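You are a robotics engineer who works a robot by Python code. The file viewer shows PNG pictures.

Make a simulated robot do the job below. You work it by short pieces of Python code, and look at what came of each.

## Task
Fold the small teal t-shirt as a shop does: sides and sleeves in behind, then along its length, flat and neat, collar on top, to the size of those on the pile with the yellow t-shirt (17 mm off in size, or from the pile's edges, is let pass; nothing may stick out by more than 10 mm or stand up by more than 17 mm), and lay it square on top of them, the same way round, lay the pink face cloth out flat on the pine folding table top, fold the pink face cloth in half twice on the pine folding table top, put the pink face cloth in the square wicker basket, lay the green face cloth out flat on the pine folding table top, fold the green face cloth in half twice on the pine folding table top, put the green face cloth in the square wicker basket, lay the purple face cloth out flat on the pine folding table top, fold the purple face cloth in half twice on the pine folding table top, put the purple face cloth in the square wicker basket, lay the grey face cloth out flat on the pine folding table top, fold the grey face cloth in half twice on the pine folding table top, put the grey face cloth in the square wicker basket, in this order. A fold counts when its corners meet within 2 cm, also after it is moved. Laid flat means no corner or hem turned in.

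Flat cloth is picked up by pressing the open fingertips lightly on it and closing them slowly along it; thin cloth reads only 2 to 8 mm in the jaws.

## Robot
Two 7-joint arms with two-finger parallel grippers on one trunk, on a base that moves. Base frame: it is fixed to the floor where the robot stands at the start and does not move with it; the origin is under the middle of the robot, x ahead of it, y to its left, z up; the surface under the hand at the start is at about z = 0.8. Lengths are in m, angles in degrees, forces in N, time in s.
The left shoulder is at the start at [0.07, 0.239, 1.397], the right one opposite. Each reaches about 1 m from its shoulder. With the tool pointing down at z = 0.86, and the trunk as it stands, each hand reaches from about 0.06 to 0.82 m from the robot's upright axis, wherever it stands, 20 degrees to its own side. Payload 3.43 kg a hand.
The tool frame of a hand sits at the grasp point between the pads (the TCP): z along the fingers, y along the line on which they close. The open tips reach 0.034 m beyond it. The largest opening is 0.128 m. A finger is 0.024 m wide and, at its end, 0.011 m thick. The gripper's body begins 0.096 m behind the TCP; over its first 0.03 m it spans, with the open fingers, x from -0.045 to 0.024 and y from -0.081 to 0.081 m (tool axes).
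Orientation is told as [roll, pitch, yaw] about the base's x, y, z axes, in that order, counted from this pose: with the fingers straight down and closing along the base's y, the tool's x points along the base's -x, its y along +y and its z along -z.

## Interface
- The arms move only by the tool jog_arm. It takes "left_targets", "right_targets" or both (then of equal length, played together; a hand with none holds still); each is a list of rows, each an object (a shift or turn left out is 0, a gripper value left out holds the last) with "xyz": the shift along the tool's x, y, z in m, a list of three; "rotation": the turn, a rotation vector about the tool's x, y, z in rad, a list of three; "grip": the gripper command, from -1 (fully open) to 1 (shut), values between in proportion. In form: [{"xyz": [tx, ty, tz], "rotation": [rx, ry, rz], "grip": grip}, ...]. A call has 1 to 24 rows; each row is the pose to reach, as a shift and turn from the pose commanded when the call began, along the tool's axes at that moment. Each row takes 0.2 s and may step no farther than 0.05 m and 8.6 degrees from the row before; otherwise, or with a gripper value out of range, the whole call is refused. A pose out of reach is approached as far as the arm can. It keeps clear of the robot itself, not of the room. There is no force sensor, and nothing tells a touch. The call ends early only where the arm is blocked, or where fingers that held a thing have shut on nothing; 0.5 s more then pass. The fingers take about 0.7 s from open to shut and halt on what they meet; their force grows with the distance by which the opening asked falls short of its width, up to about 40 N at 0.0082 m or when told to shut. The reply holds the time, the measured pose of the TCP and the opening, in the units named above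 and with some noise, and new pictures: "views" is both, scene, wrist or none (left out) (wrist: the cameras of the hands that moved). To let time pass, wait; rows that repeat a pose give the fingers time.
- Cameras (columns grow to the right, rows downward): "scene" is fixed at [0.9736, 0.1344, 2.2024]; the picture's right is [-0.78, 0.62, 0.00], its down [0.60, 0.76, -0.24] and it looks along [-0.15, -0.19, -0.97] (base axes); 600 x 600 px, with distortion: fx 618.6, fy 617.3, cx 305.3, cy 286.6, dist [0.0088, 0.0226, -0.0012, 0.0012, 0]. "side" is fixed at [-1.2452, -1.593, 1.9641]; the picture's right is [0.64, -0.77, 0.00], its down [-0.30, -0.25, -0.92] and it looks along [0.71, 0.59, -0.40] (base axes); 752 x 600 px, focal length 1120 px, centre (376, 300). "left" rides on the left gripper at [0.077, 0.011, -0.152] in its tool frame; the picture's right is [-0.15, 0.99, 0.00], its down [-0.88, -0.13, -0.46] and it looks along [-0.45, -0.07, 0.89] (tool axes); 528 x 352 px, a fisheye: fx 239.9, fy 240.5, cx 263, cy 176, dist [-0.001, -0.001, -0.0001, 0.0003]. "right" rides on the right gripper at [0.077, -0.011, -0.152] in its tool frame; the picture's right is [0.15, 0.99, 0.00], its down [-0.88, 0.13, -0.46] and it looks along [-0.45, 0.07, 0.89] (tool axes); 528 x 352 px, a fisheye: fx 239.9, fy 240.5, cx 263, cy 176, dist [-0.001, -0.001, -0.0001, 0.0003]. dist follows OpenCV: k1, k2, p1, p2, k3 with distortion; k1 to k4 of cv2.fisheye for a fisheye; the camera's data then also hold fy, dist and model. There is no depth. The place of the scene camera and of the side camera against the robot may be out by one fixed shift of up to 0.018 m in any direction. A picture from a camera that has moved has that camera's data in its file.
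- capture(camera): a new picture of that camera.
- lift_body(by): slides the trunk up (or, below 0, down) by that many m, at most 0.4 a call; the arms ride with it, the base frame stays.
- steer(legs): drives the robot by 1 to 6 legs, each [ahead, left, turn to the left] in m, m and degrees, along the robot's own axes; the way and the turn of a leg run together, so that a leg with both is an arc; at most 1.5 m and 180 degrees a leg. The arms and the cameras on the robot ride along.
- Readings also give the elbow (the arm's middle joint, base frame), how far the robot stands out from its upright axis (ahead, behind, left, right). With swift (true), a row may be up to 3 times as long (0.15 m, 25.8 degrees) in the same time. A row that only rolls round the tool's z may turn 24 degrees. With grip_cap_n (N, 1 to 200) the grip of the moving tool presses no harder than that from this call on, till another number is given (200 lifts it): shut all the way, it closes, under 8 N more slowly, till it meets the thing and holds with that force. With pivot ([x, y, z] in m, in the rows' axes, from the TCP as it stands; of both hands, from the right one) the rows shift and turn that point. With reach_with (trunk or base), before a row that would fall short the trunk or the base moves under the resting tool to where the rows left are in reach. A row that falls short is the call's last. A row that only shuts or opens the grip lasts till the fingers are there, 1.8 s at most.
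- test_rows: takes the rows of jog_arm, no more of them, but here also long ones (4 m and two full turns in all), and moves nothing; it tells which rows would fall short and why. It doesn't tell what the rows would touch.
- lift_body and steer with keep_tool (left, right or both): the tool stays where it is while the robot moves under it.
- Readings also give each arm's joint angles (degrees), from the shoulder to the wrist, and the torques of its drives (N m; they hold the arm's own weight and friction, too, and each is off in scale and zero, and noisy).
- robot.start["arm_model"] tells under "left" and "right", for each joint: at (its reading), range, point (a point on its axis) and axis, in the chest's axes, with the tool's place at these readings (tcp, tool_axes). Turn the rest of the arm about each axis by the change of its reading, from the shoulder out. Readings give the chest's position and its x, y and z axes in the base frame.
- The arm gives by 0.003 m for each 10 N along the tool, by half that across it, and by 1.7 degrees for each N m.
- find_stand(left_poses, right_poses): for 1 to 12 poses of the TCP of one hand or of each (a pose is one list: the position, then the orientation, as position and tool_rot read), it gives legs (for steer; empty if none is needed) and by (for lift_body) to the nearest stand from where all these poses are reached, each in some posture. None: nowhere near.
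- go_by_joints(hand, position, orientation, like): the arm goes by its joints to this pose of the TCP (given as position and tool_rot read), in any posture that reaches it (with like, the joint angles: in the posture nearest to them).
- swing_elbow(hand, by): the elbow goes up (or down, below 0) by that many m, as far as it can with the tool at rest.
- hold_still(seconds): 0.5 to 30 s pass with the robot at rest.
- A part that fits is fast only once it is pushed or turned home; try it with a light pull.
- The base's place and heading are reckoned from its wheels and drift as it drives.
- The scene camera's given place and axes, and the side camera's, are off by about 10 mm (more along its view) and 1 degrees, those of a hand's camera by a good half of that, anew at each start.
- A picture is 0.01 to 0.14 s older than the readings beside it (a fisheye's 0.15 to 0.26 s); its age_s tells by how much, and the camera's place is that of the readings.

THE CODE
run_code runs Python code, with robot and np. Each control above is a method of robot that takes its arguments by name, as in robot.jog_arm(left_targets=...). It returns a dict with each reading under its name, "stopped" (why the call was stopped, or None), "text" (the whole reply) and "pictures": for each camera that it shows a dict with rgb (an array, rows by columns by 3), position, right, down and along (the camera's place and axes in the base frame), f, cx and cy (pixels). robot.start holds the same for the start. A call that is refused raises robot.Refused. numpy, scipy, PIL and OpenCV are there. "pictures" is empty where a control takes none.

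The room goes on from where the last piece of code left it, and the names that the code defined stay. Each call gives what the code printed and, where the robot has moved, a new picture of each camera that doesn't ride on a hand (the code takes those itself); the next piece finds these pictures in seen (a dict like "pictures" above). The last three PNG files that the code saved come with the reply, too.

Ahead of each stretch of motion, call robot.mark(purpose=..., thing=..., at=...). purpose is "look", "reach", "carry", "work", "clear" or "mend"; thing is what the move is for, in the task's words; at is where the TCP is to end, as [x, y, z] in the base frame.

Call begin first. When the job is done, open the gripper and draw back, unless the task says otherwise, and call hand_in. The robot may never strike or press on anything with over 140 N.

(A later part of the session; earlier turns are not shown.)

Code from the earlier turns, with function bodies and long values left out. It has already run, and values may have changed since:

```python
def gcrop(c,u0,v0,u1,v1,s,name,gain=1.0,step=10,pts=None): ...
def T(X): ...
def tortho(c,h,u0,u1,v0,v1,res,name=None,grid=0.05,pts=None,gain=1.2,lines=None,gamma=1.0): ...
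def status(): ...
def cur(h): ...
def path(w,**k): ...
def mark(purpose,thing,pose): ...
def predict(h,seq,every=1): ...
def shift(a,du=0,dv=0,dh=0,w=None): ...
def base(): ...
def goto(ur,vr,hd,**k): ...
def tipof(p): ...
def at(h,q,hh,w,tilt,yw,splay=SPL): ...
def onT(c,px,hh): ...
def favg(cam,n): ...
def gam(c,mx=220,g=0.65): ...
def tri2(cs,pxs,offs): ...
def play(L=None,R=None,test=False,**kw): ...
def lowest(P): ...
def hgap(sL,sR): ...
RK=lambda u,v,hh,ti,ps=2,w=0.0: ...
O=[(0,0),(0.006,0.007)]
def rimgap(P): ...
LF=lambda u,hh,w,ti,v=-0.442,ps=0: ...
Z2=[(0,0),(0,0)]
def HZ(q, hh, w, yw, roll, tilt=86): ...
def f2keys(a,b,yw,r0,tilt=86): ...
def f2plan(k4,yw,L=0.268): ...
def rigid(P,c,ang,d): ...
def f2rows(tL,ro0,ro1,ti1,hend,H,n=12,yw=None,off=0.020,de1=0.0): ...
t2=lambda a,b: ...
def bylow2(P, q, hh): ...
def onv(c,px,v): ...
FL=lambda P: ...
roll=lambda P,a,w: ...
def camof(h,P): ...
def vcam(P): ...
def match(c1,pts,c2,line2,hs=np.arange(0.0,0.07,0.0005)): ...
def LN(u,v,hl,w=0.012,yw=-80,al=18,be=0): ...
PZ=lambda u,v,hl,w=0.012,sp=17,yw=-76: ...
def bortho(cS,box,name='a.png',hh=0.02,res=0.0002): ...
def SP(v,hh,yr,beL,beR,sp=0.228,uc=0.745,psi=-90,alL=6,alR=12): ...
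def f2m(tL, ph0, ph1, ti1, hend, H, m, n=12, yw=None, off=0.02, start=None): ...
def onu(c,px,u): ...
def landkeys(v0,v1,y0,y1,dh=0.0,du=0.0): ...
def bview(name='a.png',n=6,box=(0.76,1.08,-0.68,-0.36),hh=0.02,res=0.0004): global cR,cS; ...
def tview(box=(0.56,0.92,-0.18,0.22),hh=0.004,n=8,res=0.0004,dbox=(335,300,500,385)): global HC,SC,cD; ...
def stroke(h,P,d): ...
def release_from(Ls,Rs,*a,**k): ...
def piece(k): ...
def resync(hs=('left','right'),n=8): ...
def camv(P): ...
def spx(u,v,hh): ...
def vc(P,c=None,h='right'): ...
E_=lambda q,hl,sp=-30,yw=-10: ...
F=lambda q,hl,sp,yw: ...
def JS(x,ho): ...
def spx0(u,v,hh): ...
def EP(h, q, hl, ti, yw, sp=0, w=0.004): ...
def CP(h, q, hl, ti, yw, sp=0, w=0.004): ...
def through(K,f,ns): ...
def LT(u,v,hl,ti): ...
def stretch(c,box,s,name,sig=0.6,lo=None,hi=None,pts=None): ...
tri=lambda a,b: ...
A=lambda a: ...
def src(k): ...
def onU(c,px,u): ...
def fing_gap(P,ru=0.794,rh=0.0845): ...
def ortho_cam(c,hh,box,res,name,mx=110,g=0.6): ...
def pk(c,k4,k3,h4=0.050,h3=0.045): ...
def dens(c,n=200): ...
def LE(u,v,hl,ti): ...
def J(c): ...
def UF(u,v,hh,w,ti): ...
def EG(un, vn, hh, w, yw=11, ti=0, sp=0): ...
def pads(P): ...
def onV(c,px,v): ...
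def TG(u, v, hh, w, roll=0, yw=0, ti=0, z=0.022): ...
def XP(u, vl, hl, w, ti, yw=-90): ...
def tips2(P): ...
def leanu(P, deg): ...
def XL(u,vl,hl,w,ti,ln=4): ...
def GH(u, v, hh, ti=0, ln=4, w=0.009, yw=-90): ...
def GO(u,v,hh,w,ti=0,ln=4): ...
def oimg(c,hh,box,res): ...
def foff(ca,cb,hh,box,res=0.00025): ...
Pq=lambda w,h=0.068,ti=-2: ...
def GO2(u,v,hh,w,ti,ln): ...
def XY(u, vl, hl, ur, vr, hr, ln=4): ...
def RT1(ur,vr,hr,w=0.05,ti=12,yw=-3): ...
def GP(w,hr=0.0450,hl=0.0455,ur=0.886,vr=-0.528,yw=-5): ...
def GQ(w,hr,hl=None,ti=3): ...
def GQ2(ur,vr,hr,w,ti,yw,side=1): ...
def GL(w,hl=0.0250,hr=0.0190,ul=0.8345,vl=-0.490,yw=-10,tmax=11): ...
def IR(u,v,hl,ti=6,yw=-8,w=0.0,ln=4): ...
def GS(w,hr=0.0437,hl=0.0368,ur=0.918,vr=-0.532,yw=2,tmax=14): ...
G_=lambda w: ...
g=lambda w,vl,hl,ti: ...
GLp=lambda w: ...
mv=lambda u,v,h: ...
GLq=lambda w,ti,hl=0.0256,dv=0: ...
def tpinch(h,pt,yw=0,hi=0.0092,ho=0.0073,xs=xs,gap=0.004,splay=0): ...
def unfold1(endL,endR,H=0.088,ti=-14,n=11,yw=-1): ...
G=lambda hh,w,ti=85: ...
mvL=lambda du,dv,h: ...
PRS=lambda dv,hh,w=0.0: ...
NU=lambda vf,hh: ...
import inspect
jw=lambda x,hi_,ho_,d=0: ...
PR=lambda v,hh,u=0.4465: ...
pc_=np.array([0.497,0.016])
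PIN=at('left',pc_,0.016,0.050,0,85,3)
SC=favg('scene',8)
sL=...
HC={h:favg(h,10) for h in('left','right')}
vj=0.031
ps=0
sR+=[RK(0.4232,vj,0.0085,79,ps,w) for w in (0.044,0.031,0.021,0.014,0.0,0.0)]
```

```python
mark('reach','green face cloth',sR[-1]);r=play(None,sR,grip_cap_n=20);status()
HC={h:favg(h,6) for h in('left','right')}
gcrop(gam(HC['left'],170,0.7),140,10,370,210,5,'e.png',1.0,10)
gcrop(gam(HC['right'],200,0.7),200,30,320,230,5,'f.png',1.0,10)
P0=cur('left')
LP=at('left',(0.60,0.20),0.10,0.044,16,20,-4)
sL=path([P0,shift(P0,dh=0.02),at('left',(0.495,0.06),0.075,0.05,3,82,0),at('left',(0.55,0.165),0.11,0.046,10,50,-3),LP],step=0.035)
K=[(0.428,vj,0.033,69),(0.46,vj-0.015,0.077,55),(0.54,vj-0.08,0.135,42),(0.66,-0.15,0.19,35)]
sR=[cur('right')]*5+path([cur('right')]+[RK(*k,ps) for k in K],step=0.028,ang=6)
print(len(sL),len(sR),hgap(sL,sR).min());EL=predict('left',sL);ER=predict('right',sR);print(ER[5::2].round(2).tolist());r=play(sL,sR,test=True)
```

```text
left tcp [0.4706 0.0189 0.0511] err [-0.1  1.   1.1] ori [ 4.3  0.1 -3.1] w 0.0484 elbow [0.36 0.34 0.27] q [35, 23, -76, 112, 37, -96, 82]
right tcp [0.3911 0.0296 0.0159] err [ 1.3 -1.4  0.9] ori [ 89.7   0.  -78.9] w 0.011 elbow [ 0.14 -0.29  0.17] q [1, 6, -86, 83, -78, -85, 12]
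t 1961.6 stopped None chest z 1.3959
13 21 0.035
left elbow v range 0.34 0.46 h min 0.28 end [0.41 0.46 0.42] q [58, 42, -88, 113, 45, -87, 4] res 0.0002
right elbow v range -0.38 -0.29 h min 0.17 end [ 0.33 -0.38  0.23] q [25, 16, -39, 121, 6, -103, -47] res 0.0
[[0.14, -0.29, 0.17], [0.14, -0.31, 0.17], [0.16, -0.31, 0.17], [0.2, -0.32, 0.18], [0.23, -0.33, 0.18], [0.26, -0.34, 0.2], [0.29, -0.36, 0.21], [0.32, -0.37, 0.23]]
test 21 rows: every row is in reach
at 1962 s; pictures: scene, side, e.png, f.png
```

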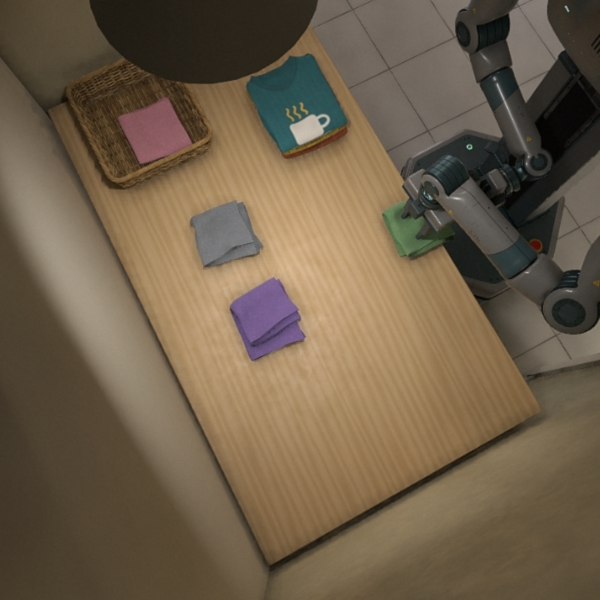

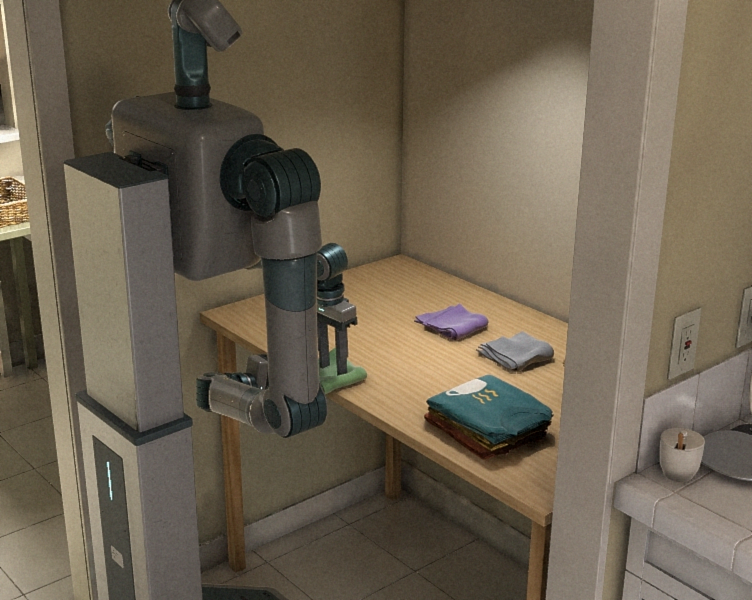

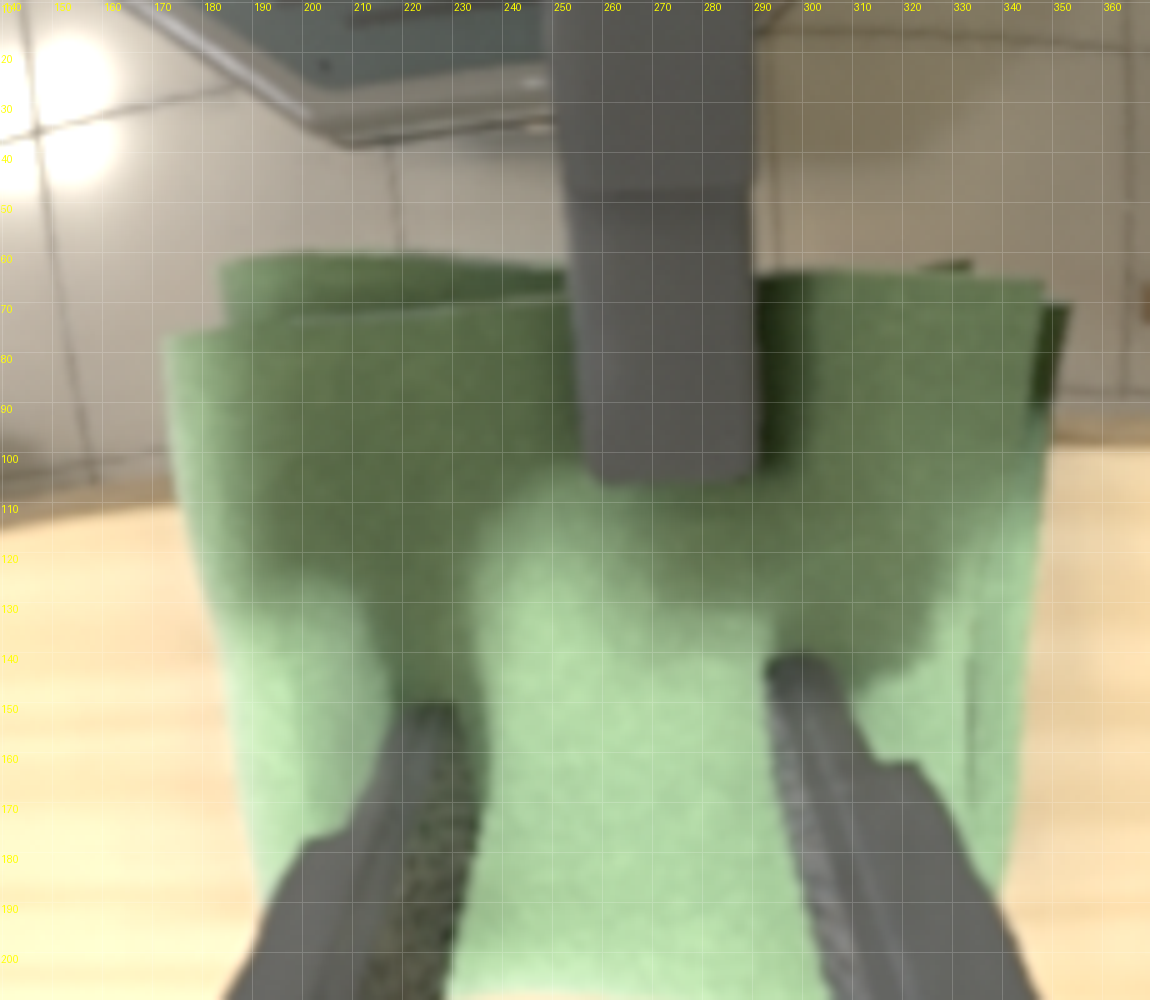

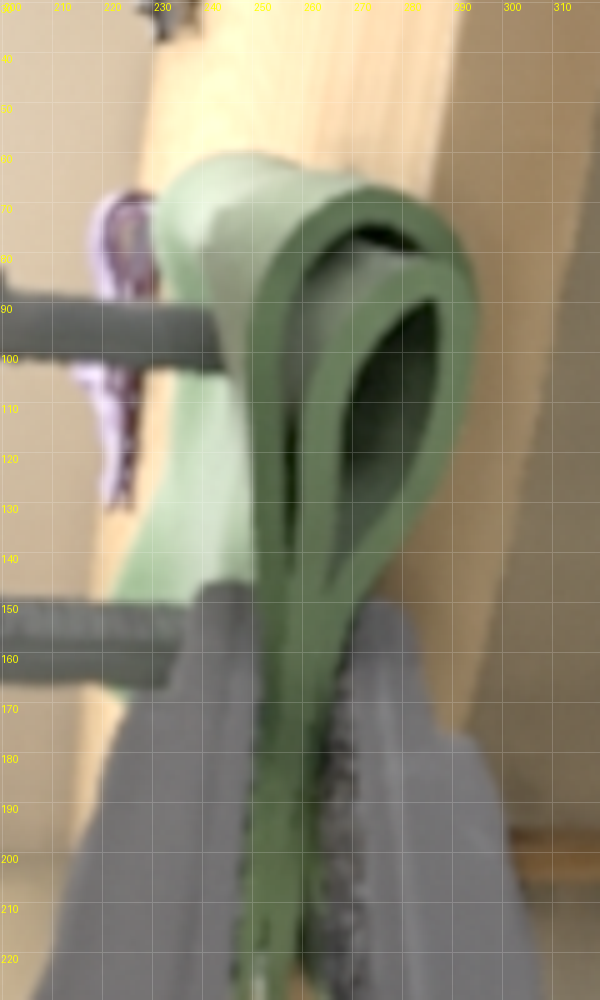

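```python
mark('carry','green face cloth',RK(0.975,-0.505,0.18,20,-10));r=play(sL,sR,grip_cap_n=25);status()
if not r['bad']:
    goto(0.21,-0.04,0.85);status()
HC={h:favg(h,6) for h in('left','right')};cR=HC['right']
gcrop(gam(cR,170,0.7),200,30,340,240,5,'b.png',1.0,10)
cD=favg('side',8);gcrop(gam(cD,220,0.8),440,250,570,380,7,'d.png',1.0,10)
cS=favg('scene',8);bortho(cS,(0.70,0.95,-0.33,-0.05),'a.png',0.1,0.0003)
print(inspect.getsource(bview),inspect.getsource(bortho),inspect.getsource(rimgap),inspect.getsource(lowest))
```

```text
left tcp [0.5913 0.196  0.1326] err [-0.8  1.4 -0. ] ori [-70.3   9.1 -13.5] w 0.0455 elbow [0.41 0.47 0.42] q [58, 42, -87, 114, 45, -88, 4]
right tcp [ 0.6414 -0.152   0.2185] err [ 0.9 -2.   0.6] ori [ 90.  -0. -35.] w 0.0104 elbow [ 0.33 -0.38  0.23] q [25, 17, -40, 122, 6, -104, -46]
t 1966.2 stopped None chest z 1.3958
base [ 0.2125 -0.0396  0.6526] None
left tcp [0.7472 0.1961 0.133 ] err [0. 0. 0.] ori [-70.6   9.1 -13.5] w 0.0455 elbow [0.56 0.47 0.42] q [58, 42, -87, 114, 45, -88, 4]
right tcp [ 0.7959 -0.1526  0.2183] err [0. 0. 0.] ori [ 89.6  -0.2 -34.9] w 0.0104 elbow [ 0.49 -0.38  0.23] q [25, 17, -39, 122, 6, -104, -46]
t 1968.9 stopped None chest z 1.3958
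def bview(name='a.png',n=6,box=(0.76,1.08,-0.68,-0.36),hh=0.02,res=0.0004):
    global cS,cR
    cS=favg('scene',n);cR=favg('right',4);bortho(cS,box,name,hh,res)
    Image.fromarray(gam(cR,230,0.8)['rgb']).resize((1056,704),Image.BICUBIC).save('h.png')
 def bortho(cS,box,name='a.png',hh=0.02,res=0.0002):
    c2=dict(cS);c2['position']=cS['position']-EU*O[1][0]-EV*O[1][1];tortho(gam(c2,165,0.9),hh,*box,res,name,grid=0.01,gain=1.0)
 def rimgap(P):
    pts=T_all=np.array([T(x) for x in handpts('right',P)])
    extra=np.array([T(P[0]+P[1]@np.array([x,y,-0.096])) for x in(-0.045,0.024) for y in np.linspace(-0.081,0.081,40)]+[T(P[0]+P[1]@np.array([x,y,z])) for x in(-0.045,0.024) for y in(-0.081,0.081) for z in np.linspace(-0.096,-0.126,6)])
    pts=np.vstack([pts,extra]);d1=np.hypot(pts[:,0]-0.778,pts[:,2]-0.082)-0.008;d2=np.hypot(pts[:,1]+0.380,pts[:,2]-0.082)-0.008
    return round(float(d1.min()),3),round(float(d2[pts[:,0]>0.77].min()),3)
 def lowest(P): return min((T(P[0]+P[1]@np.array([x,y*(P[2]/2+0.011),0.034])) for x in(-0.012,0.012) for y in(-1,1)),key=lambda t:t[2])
at 1969 s; pictures: scene, side, b.png, d.png, a.png
```

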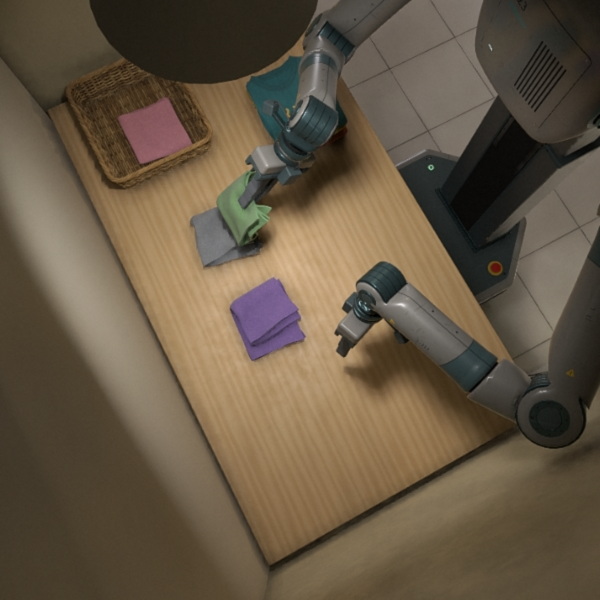

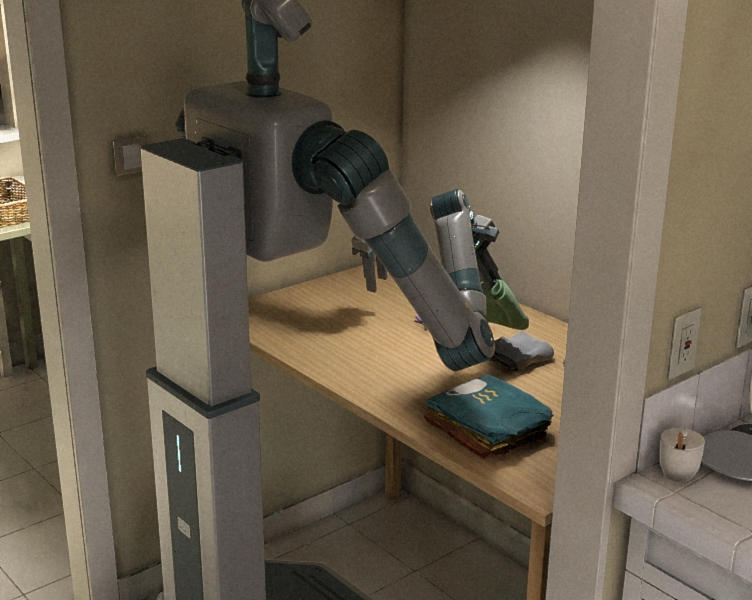

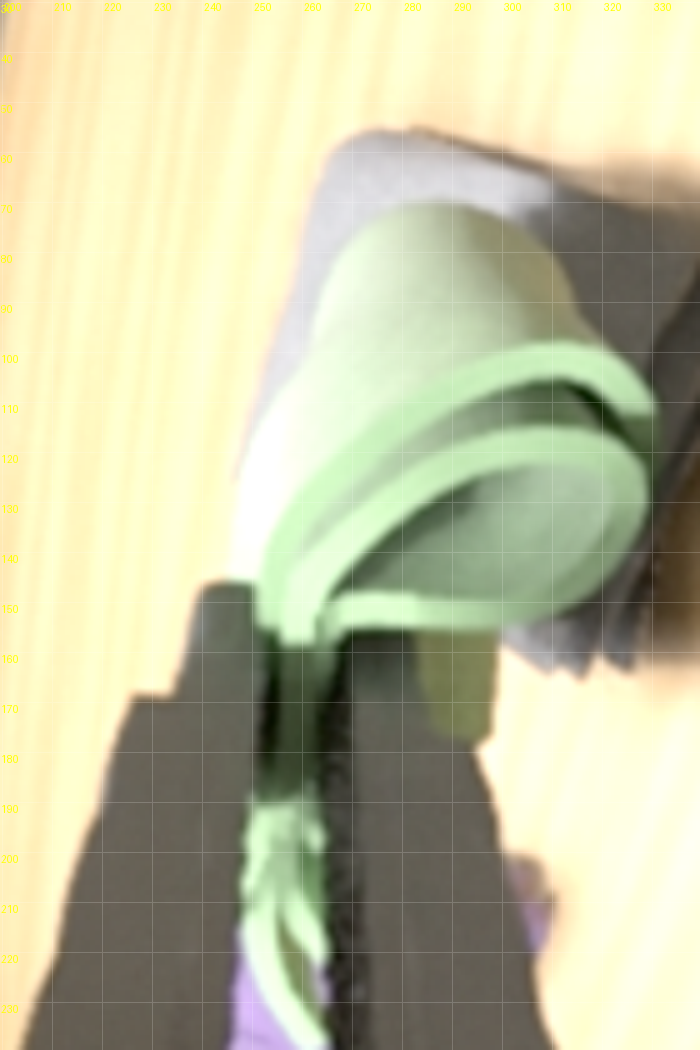

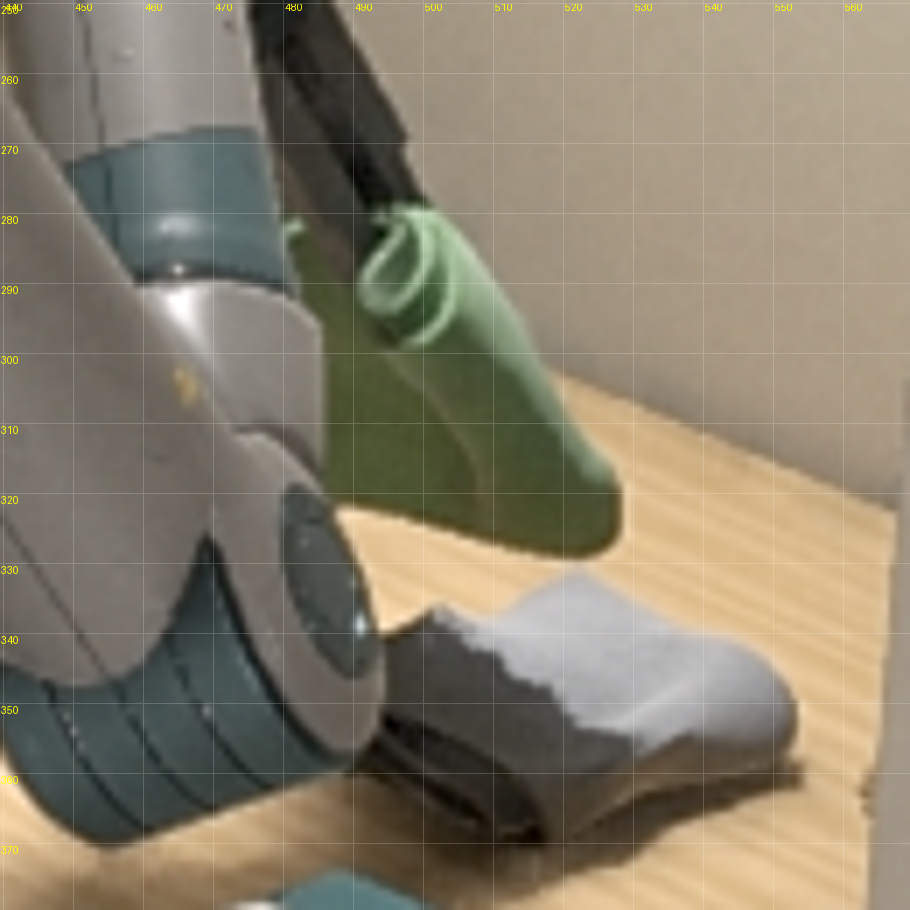

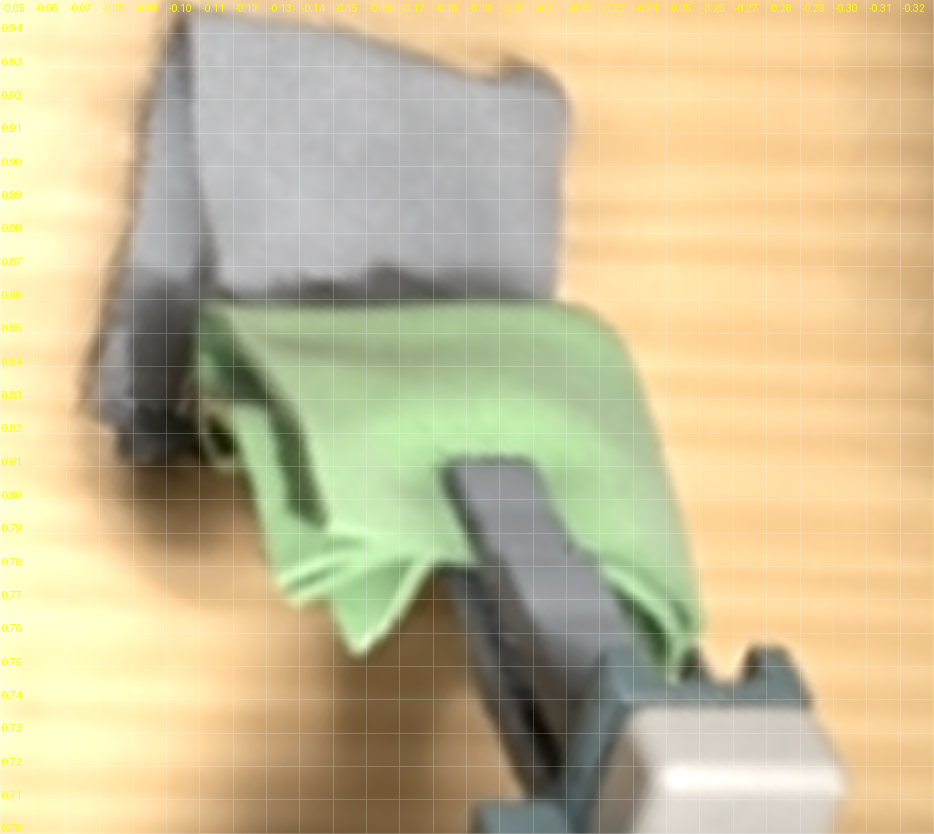

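```python
t0=tipof(cur('right'));print(t0,base())
for nm,a,b,c in(('tube far',(290,72),(524,329),(0.855,-0.218)),):
    X=tri2([cR,cD],[a,b],Z2);print(nm,X,(X[0]-t0).round(3))
Y=tri2([cR,cS],[(295,177),spx(0.812,-0.111,0.1)],O);print('lower corner',Y,(Y[0]-t0).round(3))
vb=-0.502
K=[(0.980,0.165,19,vb+0.022,-10),(0.982,0.130,19,vb+0.022,-10),(0.955,0.120,27,vb+0.017,-7.5),(0.921,0.104,34,vb+0.010,-4.5),(0.889,0.081,36,vb+0.004,-1.5),(0.869,0.061,35,vb,0),(0.863,0.050,33,vb,0)]
LKs=[RK(u,v,h_,ti,ps_) for u,h_,ti,v,ps_ in K]
sR=path([cur('right'),RK(0.90,-0.26,0.226,33,-4),RK(0.945,-0.42,0.228,31,-7),RK(0.972,-0.475,0.20,23,-9),LKs[0]],step=0.035,ang=6)
s2=path(LKs,step=0.02,ang=4)
RELg2=[(0.8585,.0455,.017,32),(.854,.043,.026,29),(.847,.041,.035,24),(.839,.040,.044,18),(.831,.040,.052,11),(.825,.042,.058,6),(.822,.047,.062,3)]
s4=[LF(u,h_,w,ti,vb) for u,h_,w,ti in RELg2]+[LF(0.822,0.062,0.062,3,vb),LF(0.823,0.085,0.06,5,vb)]
E=predict('right',sR+s2);E4=predict('right',sR+s2+s4);print([rimgap(p) for p in s2[-5:]+s4]);r=play(None,sR+s2+s4,test=True)
print([camv(p).round(3) for p in (LKs[0],LKs[-1],s4[-1])],E4[-20:].round(3).tolist())
```

```text
[ 0.81530505 -0.15267739  0.19041488] (np.float64(0.21247108232601739), np.float64(-0.039569474781245506), np.float64(0.6525696416601701))
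tube far (array([ 0.8479, -0.2231,  0.097 ]), [0.0024, 0.0024]) [ 0.033 -0.07  -0.093]
lower corner (array([ 0.8137, -0.1103,  0.1049]), [0.0015, 0.0015]) [-0.002  0.042 -0.086]
right elbow v range -0.55 -0.39 h min 0.24 end [ 0.38 -0.55  0.28] q [11, 41, -15, 92, 35, -61, -75] res 0.0001
right elbow v range -0.55 -0.39 h min 0.24 end [ 0.49 -0.54  0.33] q [33, 40, -24, 78, 45, -93, -80] res 0.0001
[(0.068, 0.089), (0.058, 0.092), (0.054, 0.094), (0.04, 0.095), (0.033, 0.092), (0.028, 0.091), (0.027, 0.092), (0.025, 0.094), (0.023, 0.098), (0.024, 0.102), (0.021, 0.102), (0.02, 0.102), (0.021, 0.102), (0.023, 0.102)]
test 33 rows: every row is in reach
[array([ 0.912, -0.577,  0.344]), array([ 0.771, -0.609,  0.212]), array([ 0.848, -0.609,  0.274])] [[0.562, -0.488, 0.348], [0.557, -0.486, 0.341], [0.533, -0.497, 0.325], [0.505, -0.509, 0.312], [0.475, -0.521, 0.301], [0.448, -0.531, 0.293], [0.425, -0.539, 0.288], [0.406, -0.546, 0.286], [0.391, -0.551, 0.285], [0.381, -0.555, 0.285], [0.382, -0.554, 0.285], [0.388, -0.553, 0.286], [0.4, -0.553, 0.29], [0.418, -0.551, 0.296], [0.441, -0.547, 0.303], [0.469, -0.538, 0.312], [0.489, -0.531, 0.318], [0.501, -0.526, 0.324], [0.502, -0.53, 0.328], [0.494, -0.54, 0.332]]
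at 1969 s; pictures: scene, side
```

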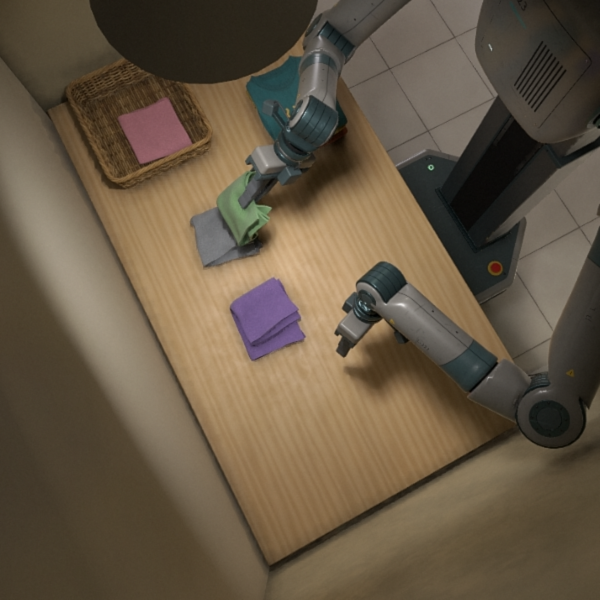

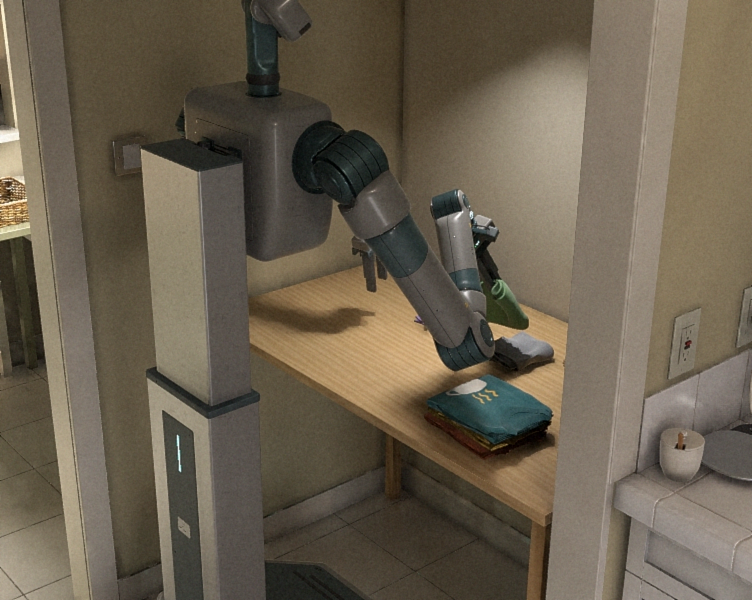

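```python
K=[(0.980,0.150,19,vb+0.012,-10),(0.981,0.127,19,vb+0.012,-10),(0.955,0.119,27,vb+0.009,-7.5),(0.921,0.104,34,vb+0.005,-4.5),(0.889,0.081,37,vb+0.002,-1.5),(0.869,0.061,37,vb,0),(0.863,0.050,36,vb,0)]
LKs=[RK(u,v,h_,ti,ps_) for u,h_,ti,v,ps_ in K]
sR=path([cur('right'),RK(0.90,-0.26,0.226,33,-4),RK(0.945,-0.43,0.228,31,-7),RK(0.972,-0.488,0.20,23,-9),LKs[0]],step=0.035,ang=6)
E=predict('right',sR)
mark('carry','green face cloth',LKs[-1]);r=play(None,sR,grip_cap_n=25);status();bview(hh=0.03)
cH=dict(cR);gcrop(gam(cR,170,0.7),200,30,420,230,5,'b.png',1.0,10)
```

```text
right elbow v range -0.51 -0.39 h min 0.24 end [ 0.56 -0.49  0.35] q [43, 32, -21, 69, 33, -86, -74] res 0.0
left tcp [0.7475 0.1951 0.1329] err [ 0.3 -1.  -0.1] ori [-70.6   9.1 -13.5] w 0.0455 elbow [0.56 0.47 0.42] q [58, 42, -87, 115, 45, -88, 4]
right tcp [ 0.9695 -0.4893  0.181 ] err [ 0.4 -1.3 -1.1] ori [ 80.6  -3.5 -18.9] w 0.0104 elbow [ 0.56 -0.5   0.35] q [42, 33, -21, 71, 34, -86, -73]
t 1972.3 stopped None chest z 1.3957
at 1973 s; pictures: scene, side, a.png, h.png, b.png
```

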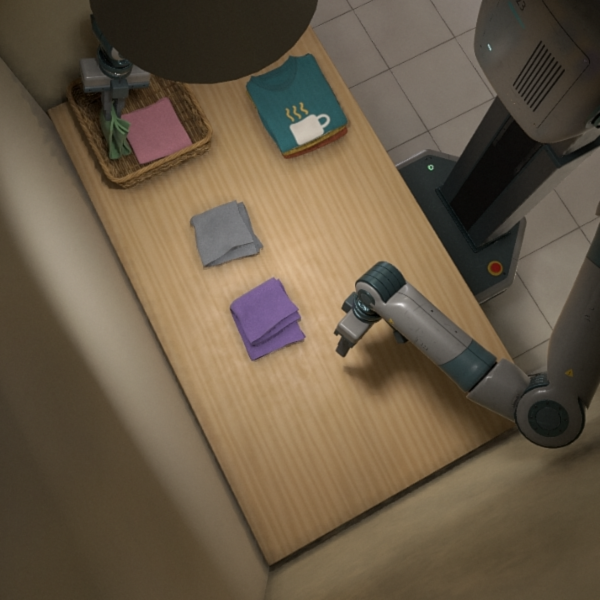

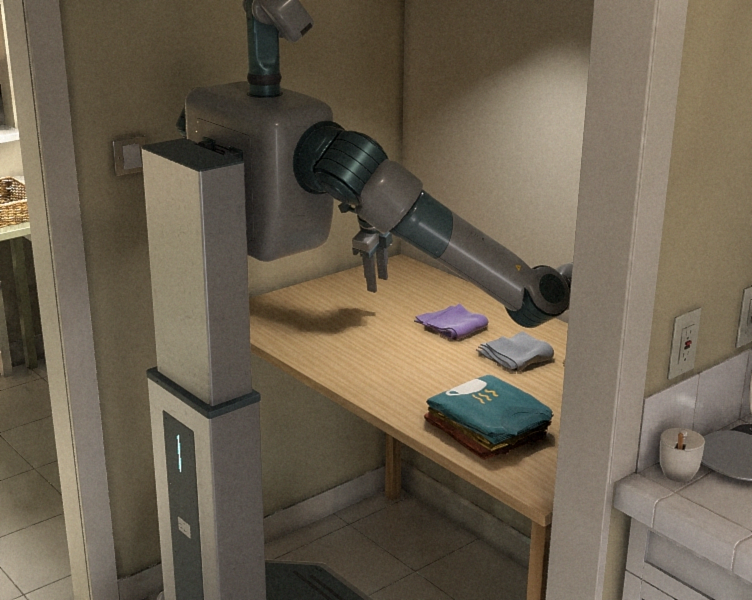

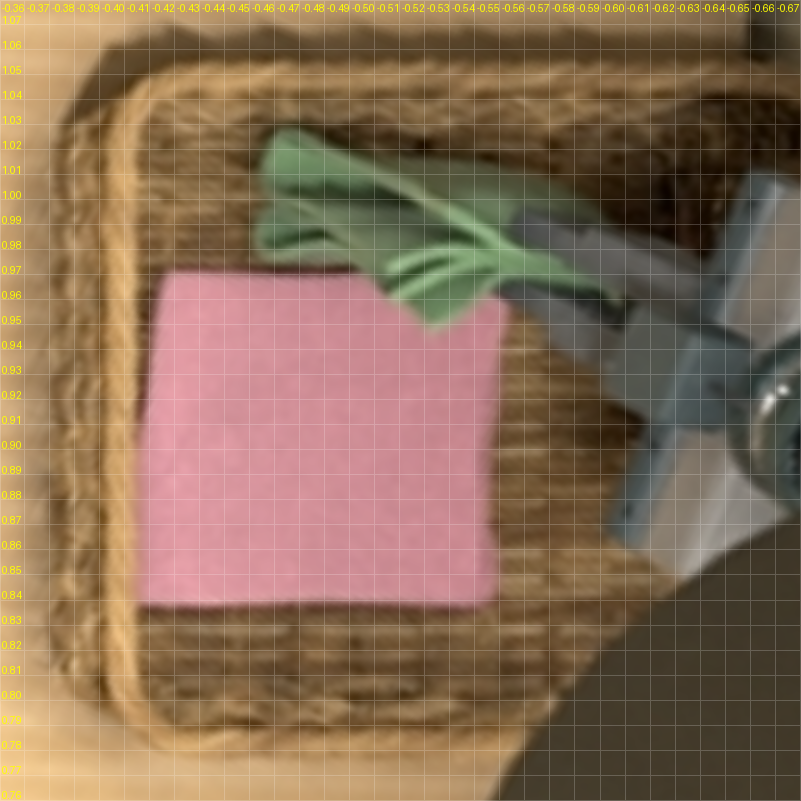

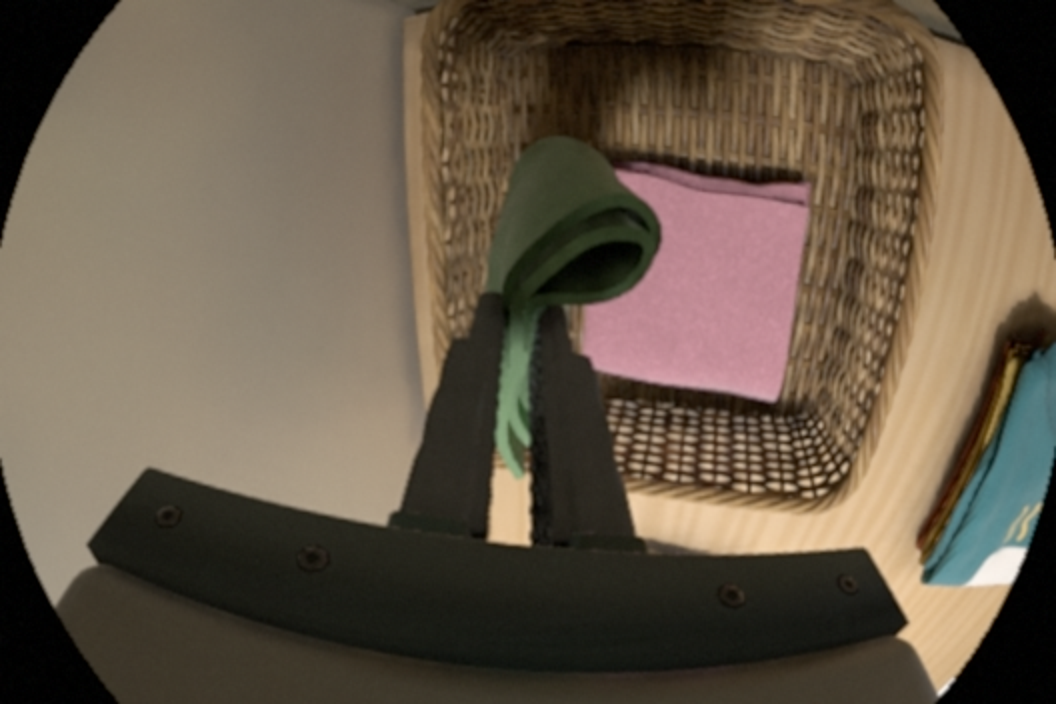

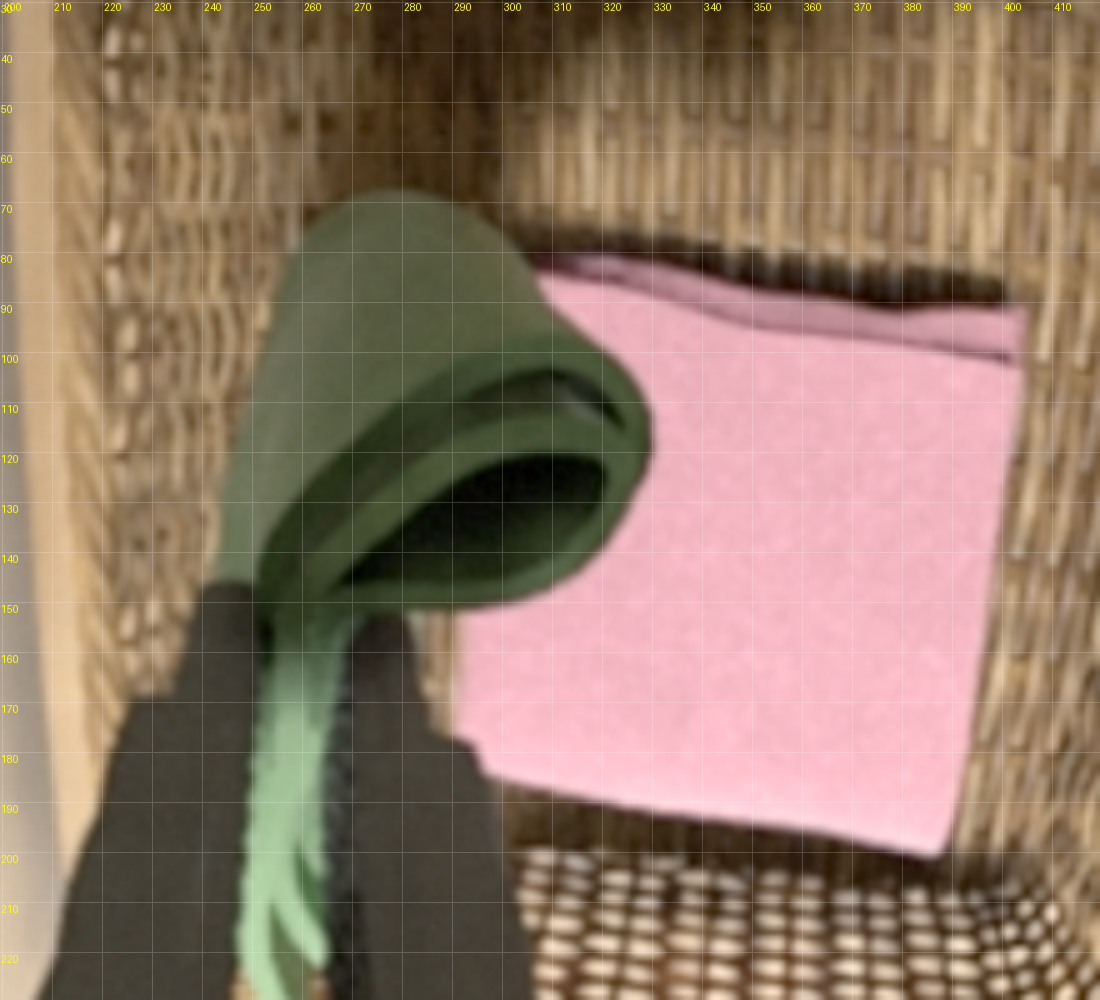

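```python
for nm,px,hh in(('p4',(402,101.5),0.028),('p3',(404,91),0.02),('tube near',(388,200.5),0.028),('far',(290,165),0.03)):
    print(nm,onT(cR,px,hh).round(4))
print('tube near',tri2([cR,cS],[(388,200.5),spx(0.837,-0.412,0.03)],O),'p4',tri2([cR,cS],[(402,101.5),spx(0.837,-0.547,0.03)],O))
print(T(cS['position']),O)
```

```text
p4 [ 0.8459 -0.5404  0.028 ]
p3 [ 0.8425 -0.5529  0.02  ]
tube near [ 0.8419 -0.4116  0.028 ]
far [ 0.9781 -0.4454  0.03  ]
tube near (array([ 0.8394, -0.4121,  0.0284]), [0.0026, 0.0026]) p4 (array([ 0.8423, -0.5421,  0.0346]), [0.0053, 0.0053])
[0.93382607 0.30573203 1.40943955] [(0, 0), (0.006, 0.007)]
at 1973 s; pictures: none, as the robot has not moved
```

```python
K=[(0.960,0.143,19,vb+0.011,-10),(0.958,0.122,19,vb+0.011,-10),(0.935,0.116,27,vb+0.008,-7.5),(0.908,0.101,34,vb+0.005,-4.5),(0.884,0.080,37,vb+0.002,-1.5),(0.869,0.061,37,vb,0),(0.864,0.051,36,vb,0)]
LKs=[RK(u,v,h_,ti,ps_) for u,h_,ti,v,ps_ in K]
s2=path([cur('right')]+LKs[:5],step=0.016,ang=4);print([tipof(p).round(3).tolist() for p in s2]);E=predict('right',s2)
r=play(None,s2,grip_cap_n=25);status();bview(hh=0.035)
gcrop(gam(cR,170,0.7),170,20,390,230,5,'b.png',1.0,10)
```

```text
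[[0.973, -0.49, 0.147], [0.961, -0.491, 0.139], [0.956, -0.491, 0.125], [0.946, -0.493, 0.119], [0.935, -0.494, 0.115], [0.923, -0.495, 0.109], [0.911, -0.497, 0.102], [0.9, -0.498, 0.094], [0.889, -0.499, 0.085], [0.884, -0.5, 0.08]]
right elbow v range -0.55 -0.5 h min 0.28 end [ 0.39 -0.55  0.28] q [12, 41, -13, 94, 32, -61, -73] res 0.0001
left tcp [0.748  0.195  0.1325] err [ 0.8 -1.1 -0.5] ori [-70.6   9.1 -13.5] w 0.0455 elbow [0.56 0.47 0.42] q [58, 42, -87, 114, 45, -88, 4]
right tcp [ 0.8643 -0.5006  0.106 ] err [ 0.8 -1.1 -1.2] ori [ 88.7  -0.7 -36.9] w 0.0104 elbow [ 0.39 -0.55  0.28] q [12, 41, -12, 94, 32, -61, -73]
t 1975.6 stopped None chest z 1.3956
at 1976 s; pictures: scene, side, a.png, h.png, b.png
```

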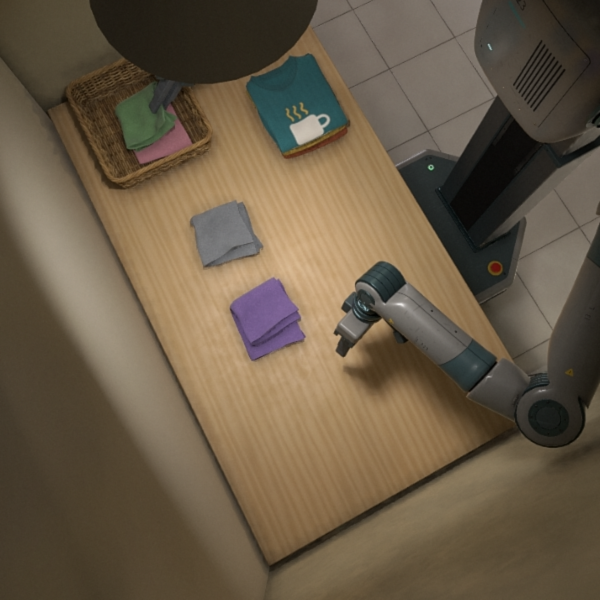

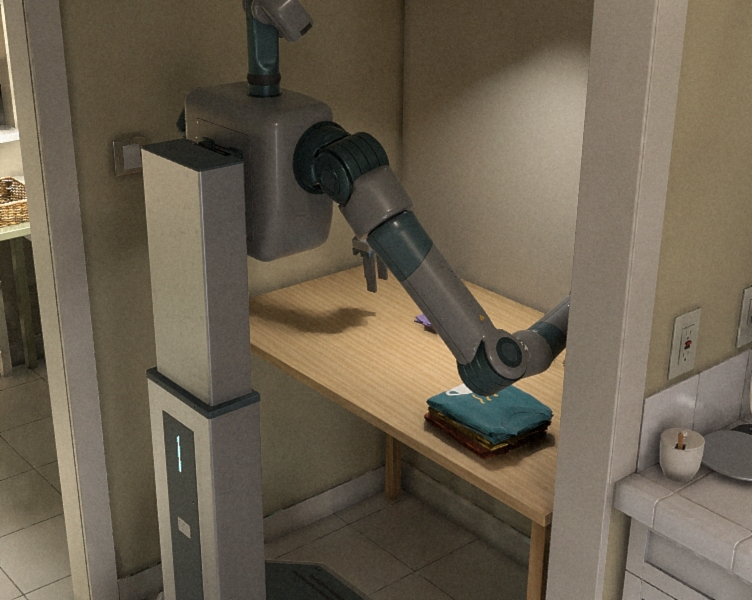

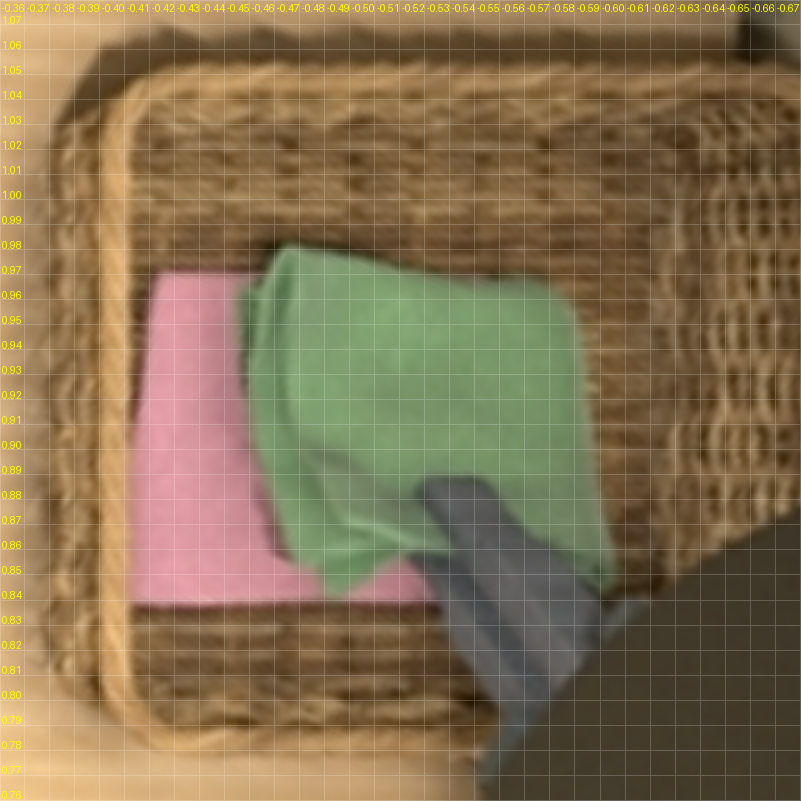

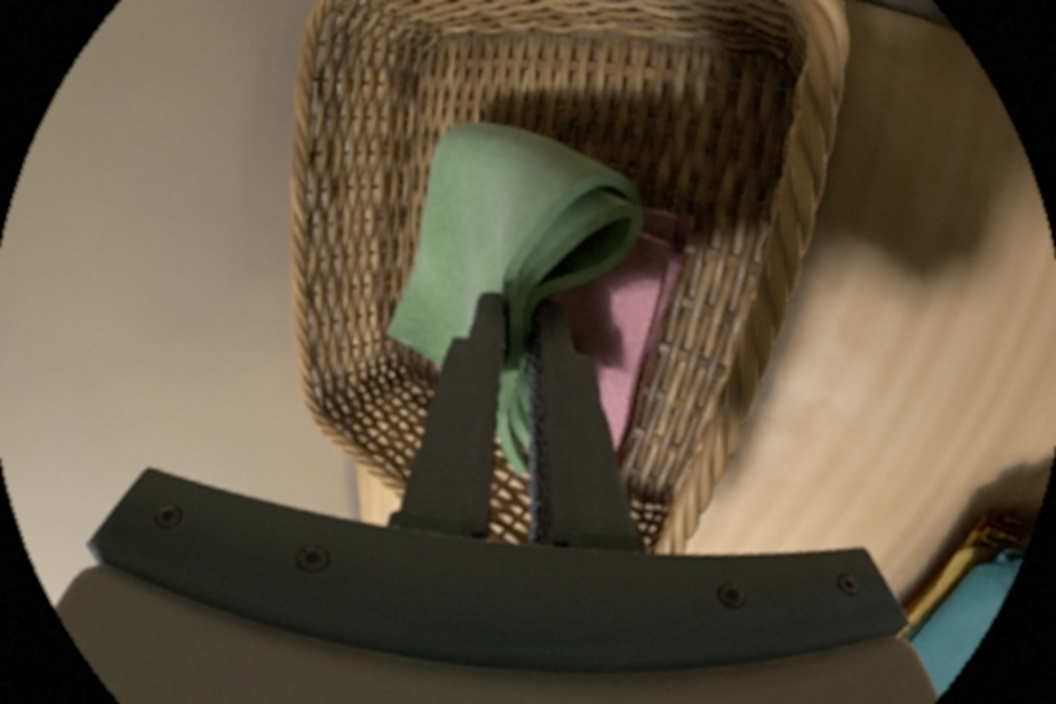

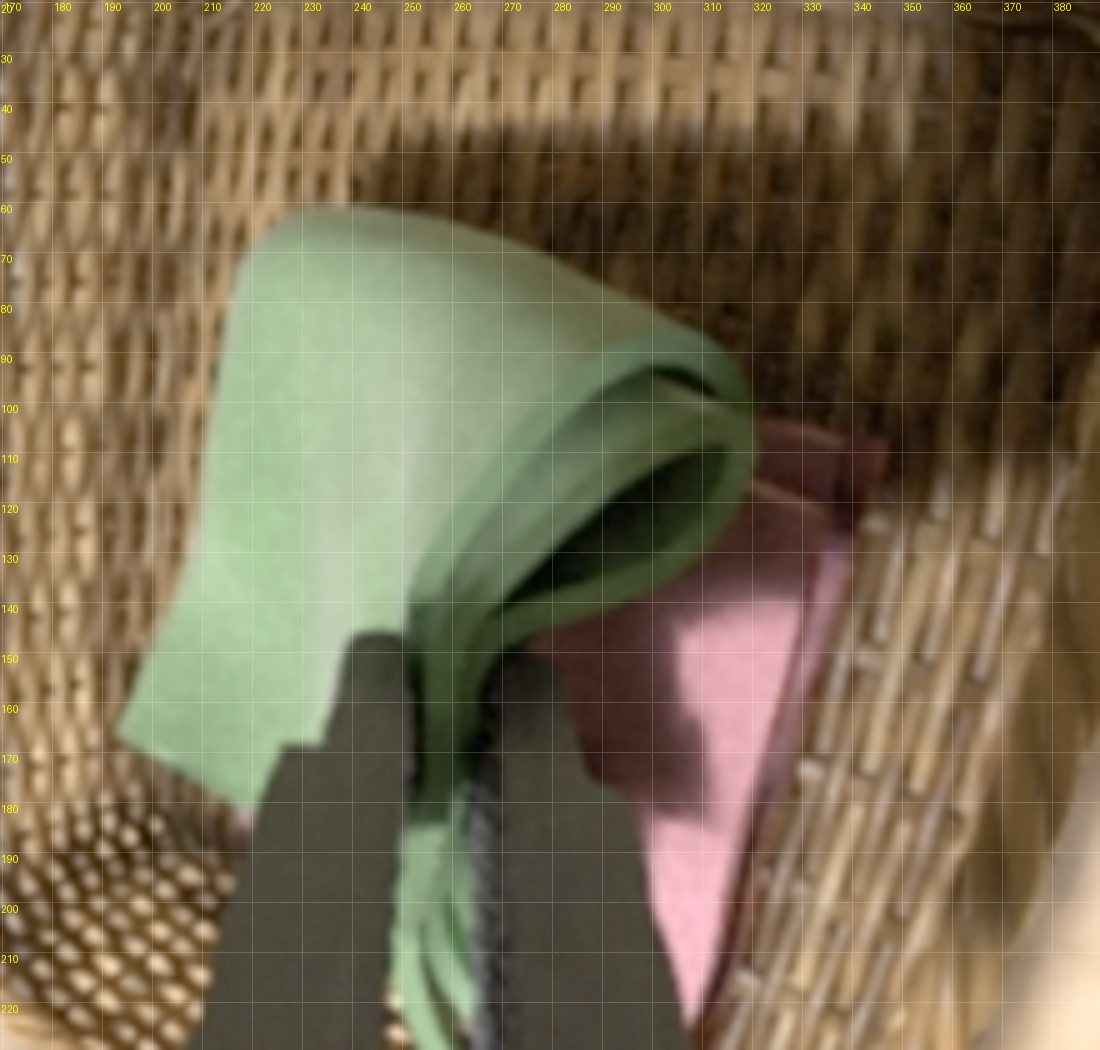

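```python
s3=path([cur('right'),RK(0.871,vb,0.062,37,0),RK(0.866,vb,0.051,36,0)],step=0.012,ang=4);print([tipof(p).round(3).tolist() for p in s3],lowest(s3[-1]));E=predict('right',s3)
r=play(None,s3,grip_cap_n=25);status();bview(box=(0.78,1.02,-0.64,-0.38),res=0.0003,hh=0.04,n=10)
gcrop(gam(cR,150,0.7),170,20,390,260,5,'b.png',1.0,10)
```

```text
[[0.881, -0.501, 0.075], [0.874, -0.501, 0.066], [0.868, -0.502, 0.056], [0.866, -0.502, 0.051]] [ 0.85710081 -0.49        0.04453436]
right elbow v range -0.55 -0.55 h min 0.28 end [ 0.37 -0.55  0.28] q [9, 41, -13, 92, 33, -58, -75] res 0.0002
left tcp [0.7478 0.195  0.1327] err [ 0.5 -1.1 -0.3] ori [-70.6   9.1 -13.5] w 0.0455 elbow [0.56 0.47 0.42] q [58, 42, -87, 114, 45, -88, 4]
right tcp [ 0.8466 -0.5022  0.0778] err [ 0.5 -0.2 -0.7] ori [ 90.    0.  -36.3] w 0.0104 elbow [ 0.37 -0.55  0.28] q [9, 41, -13, 93, 33, -57, -75]
t 1977.5 stopped None chest z 1.3956
at 1977 s; pictures: scene, side, a.png, h.png, b.png
```

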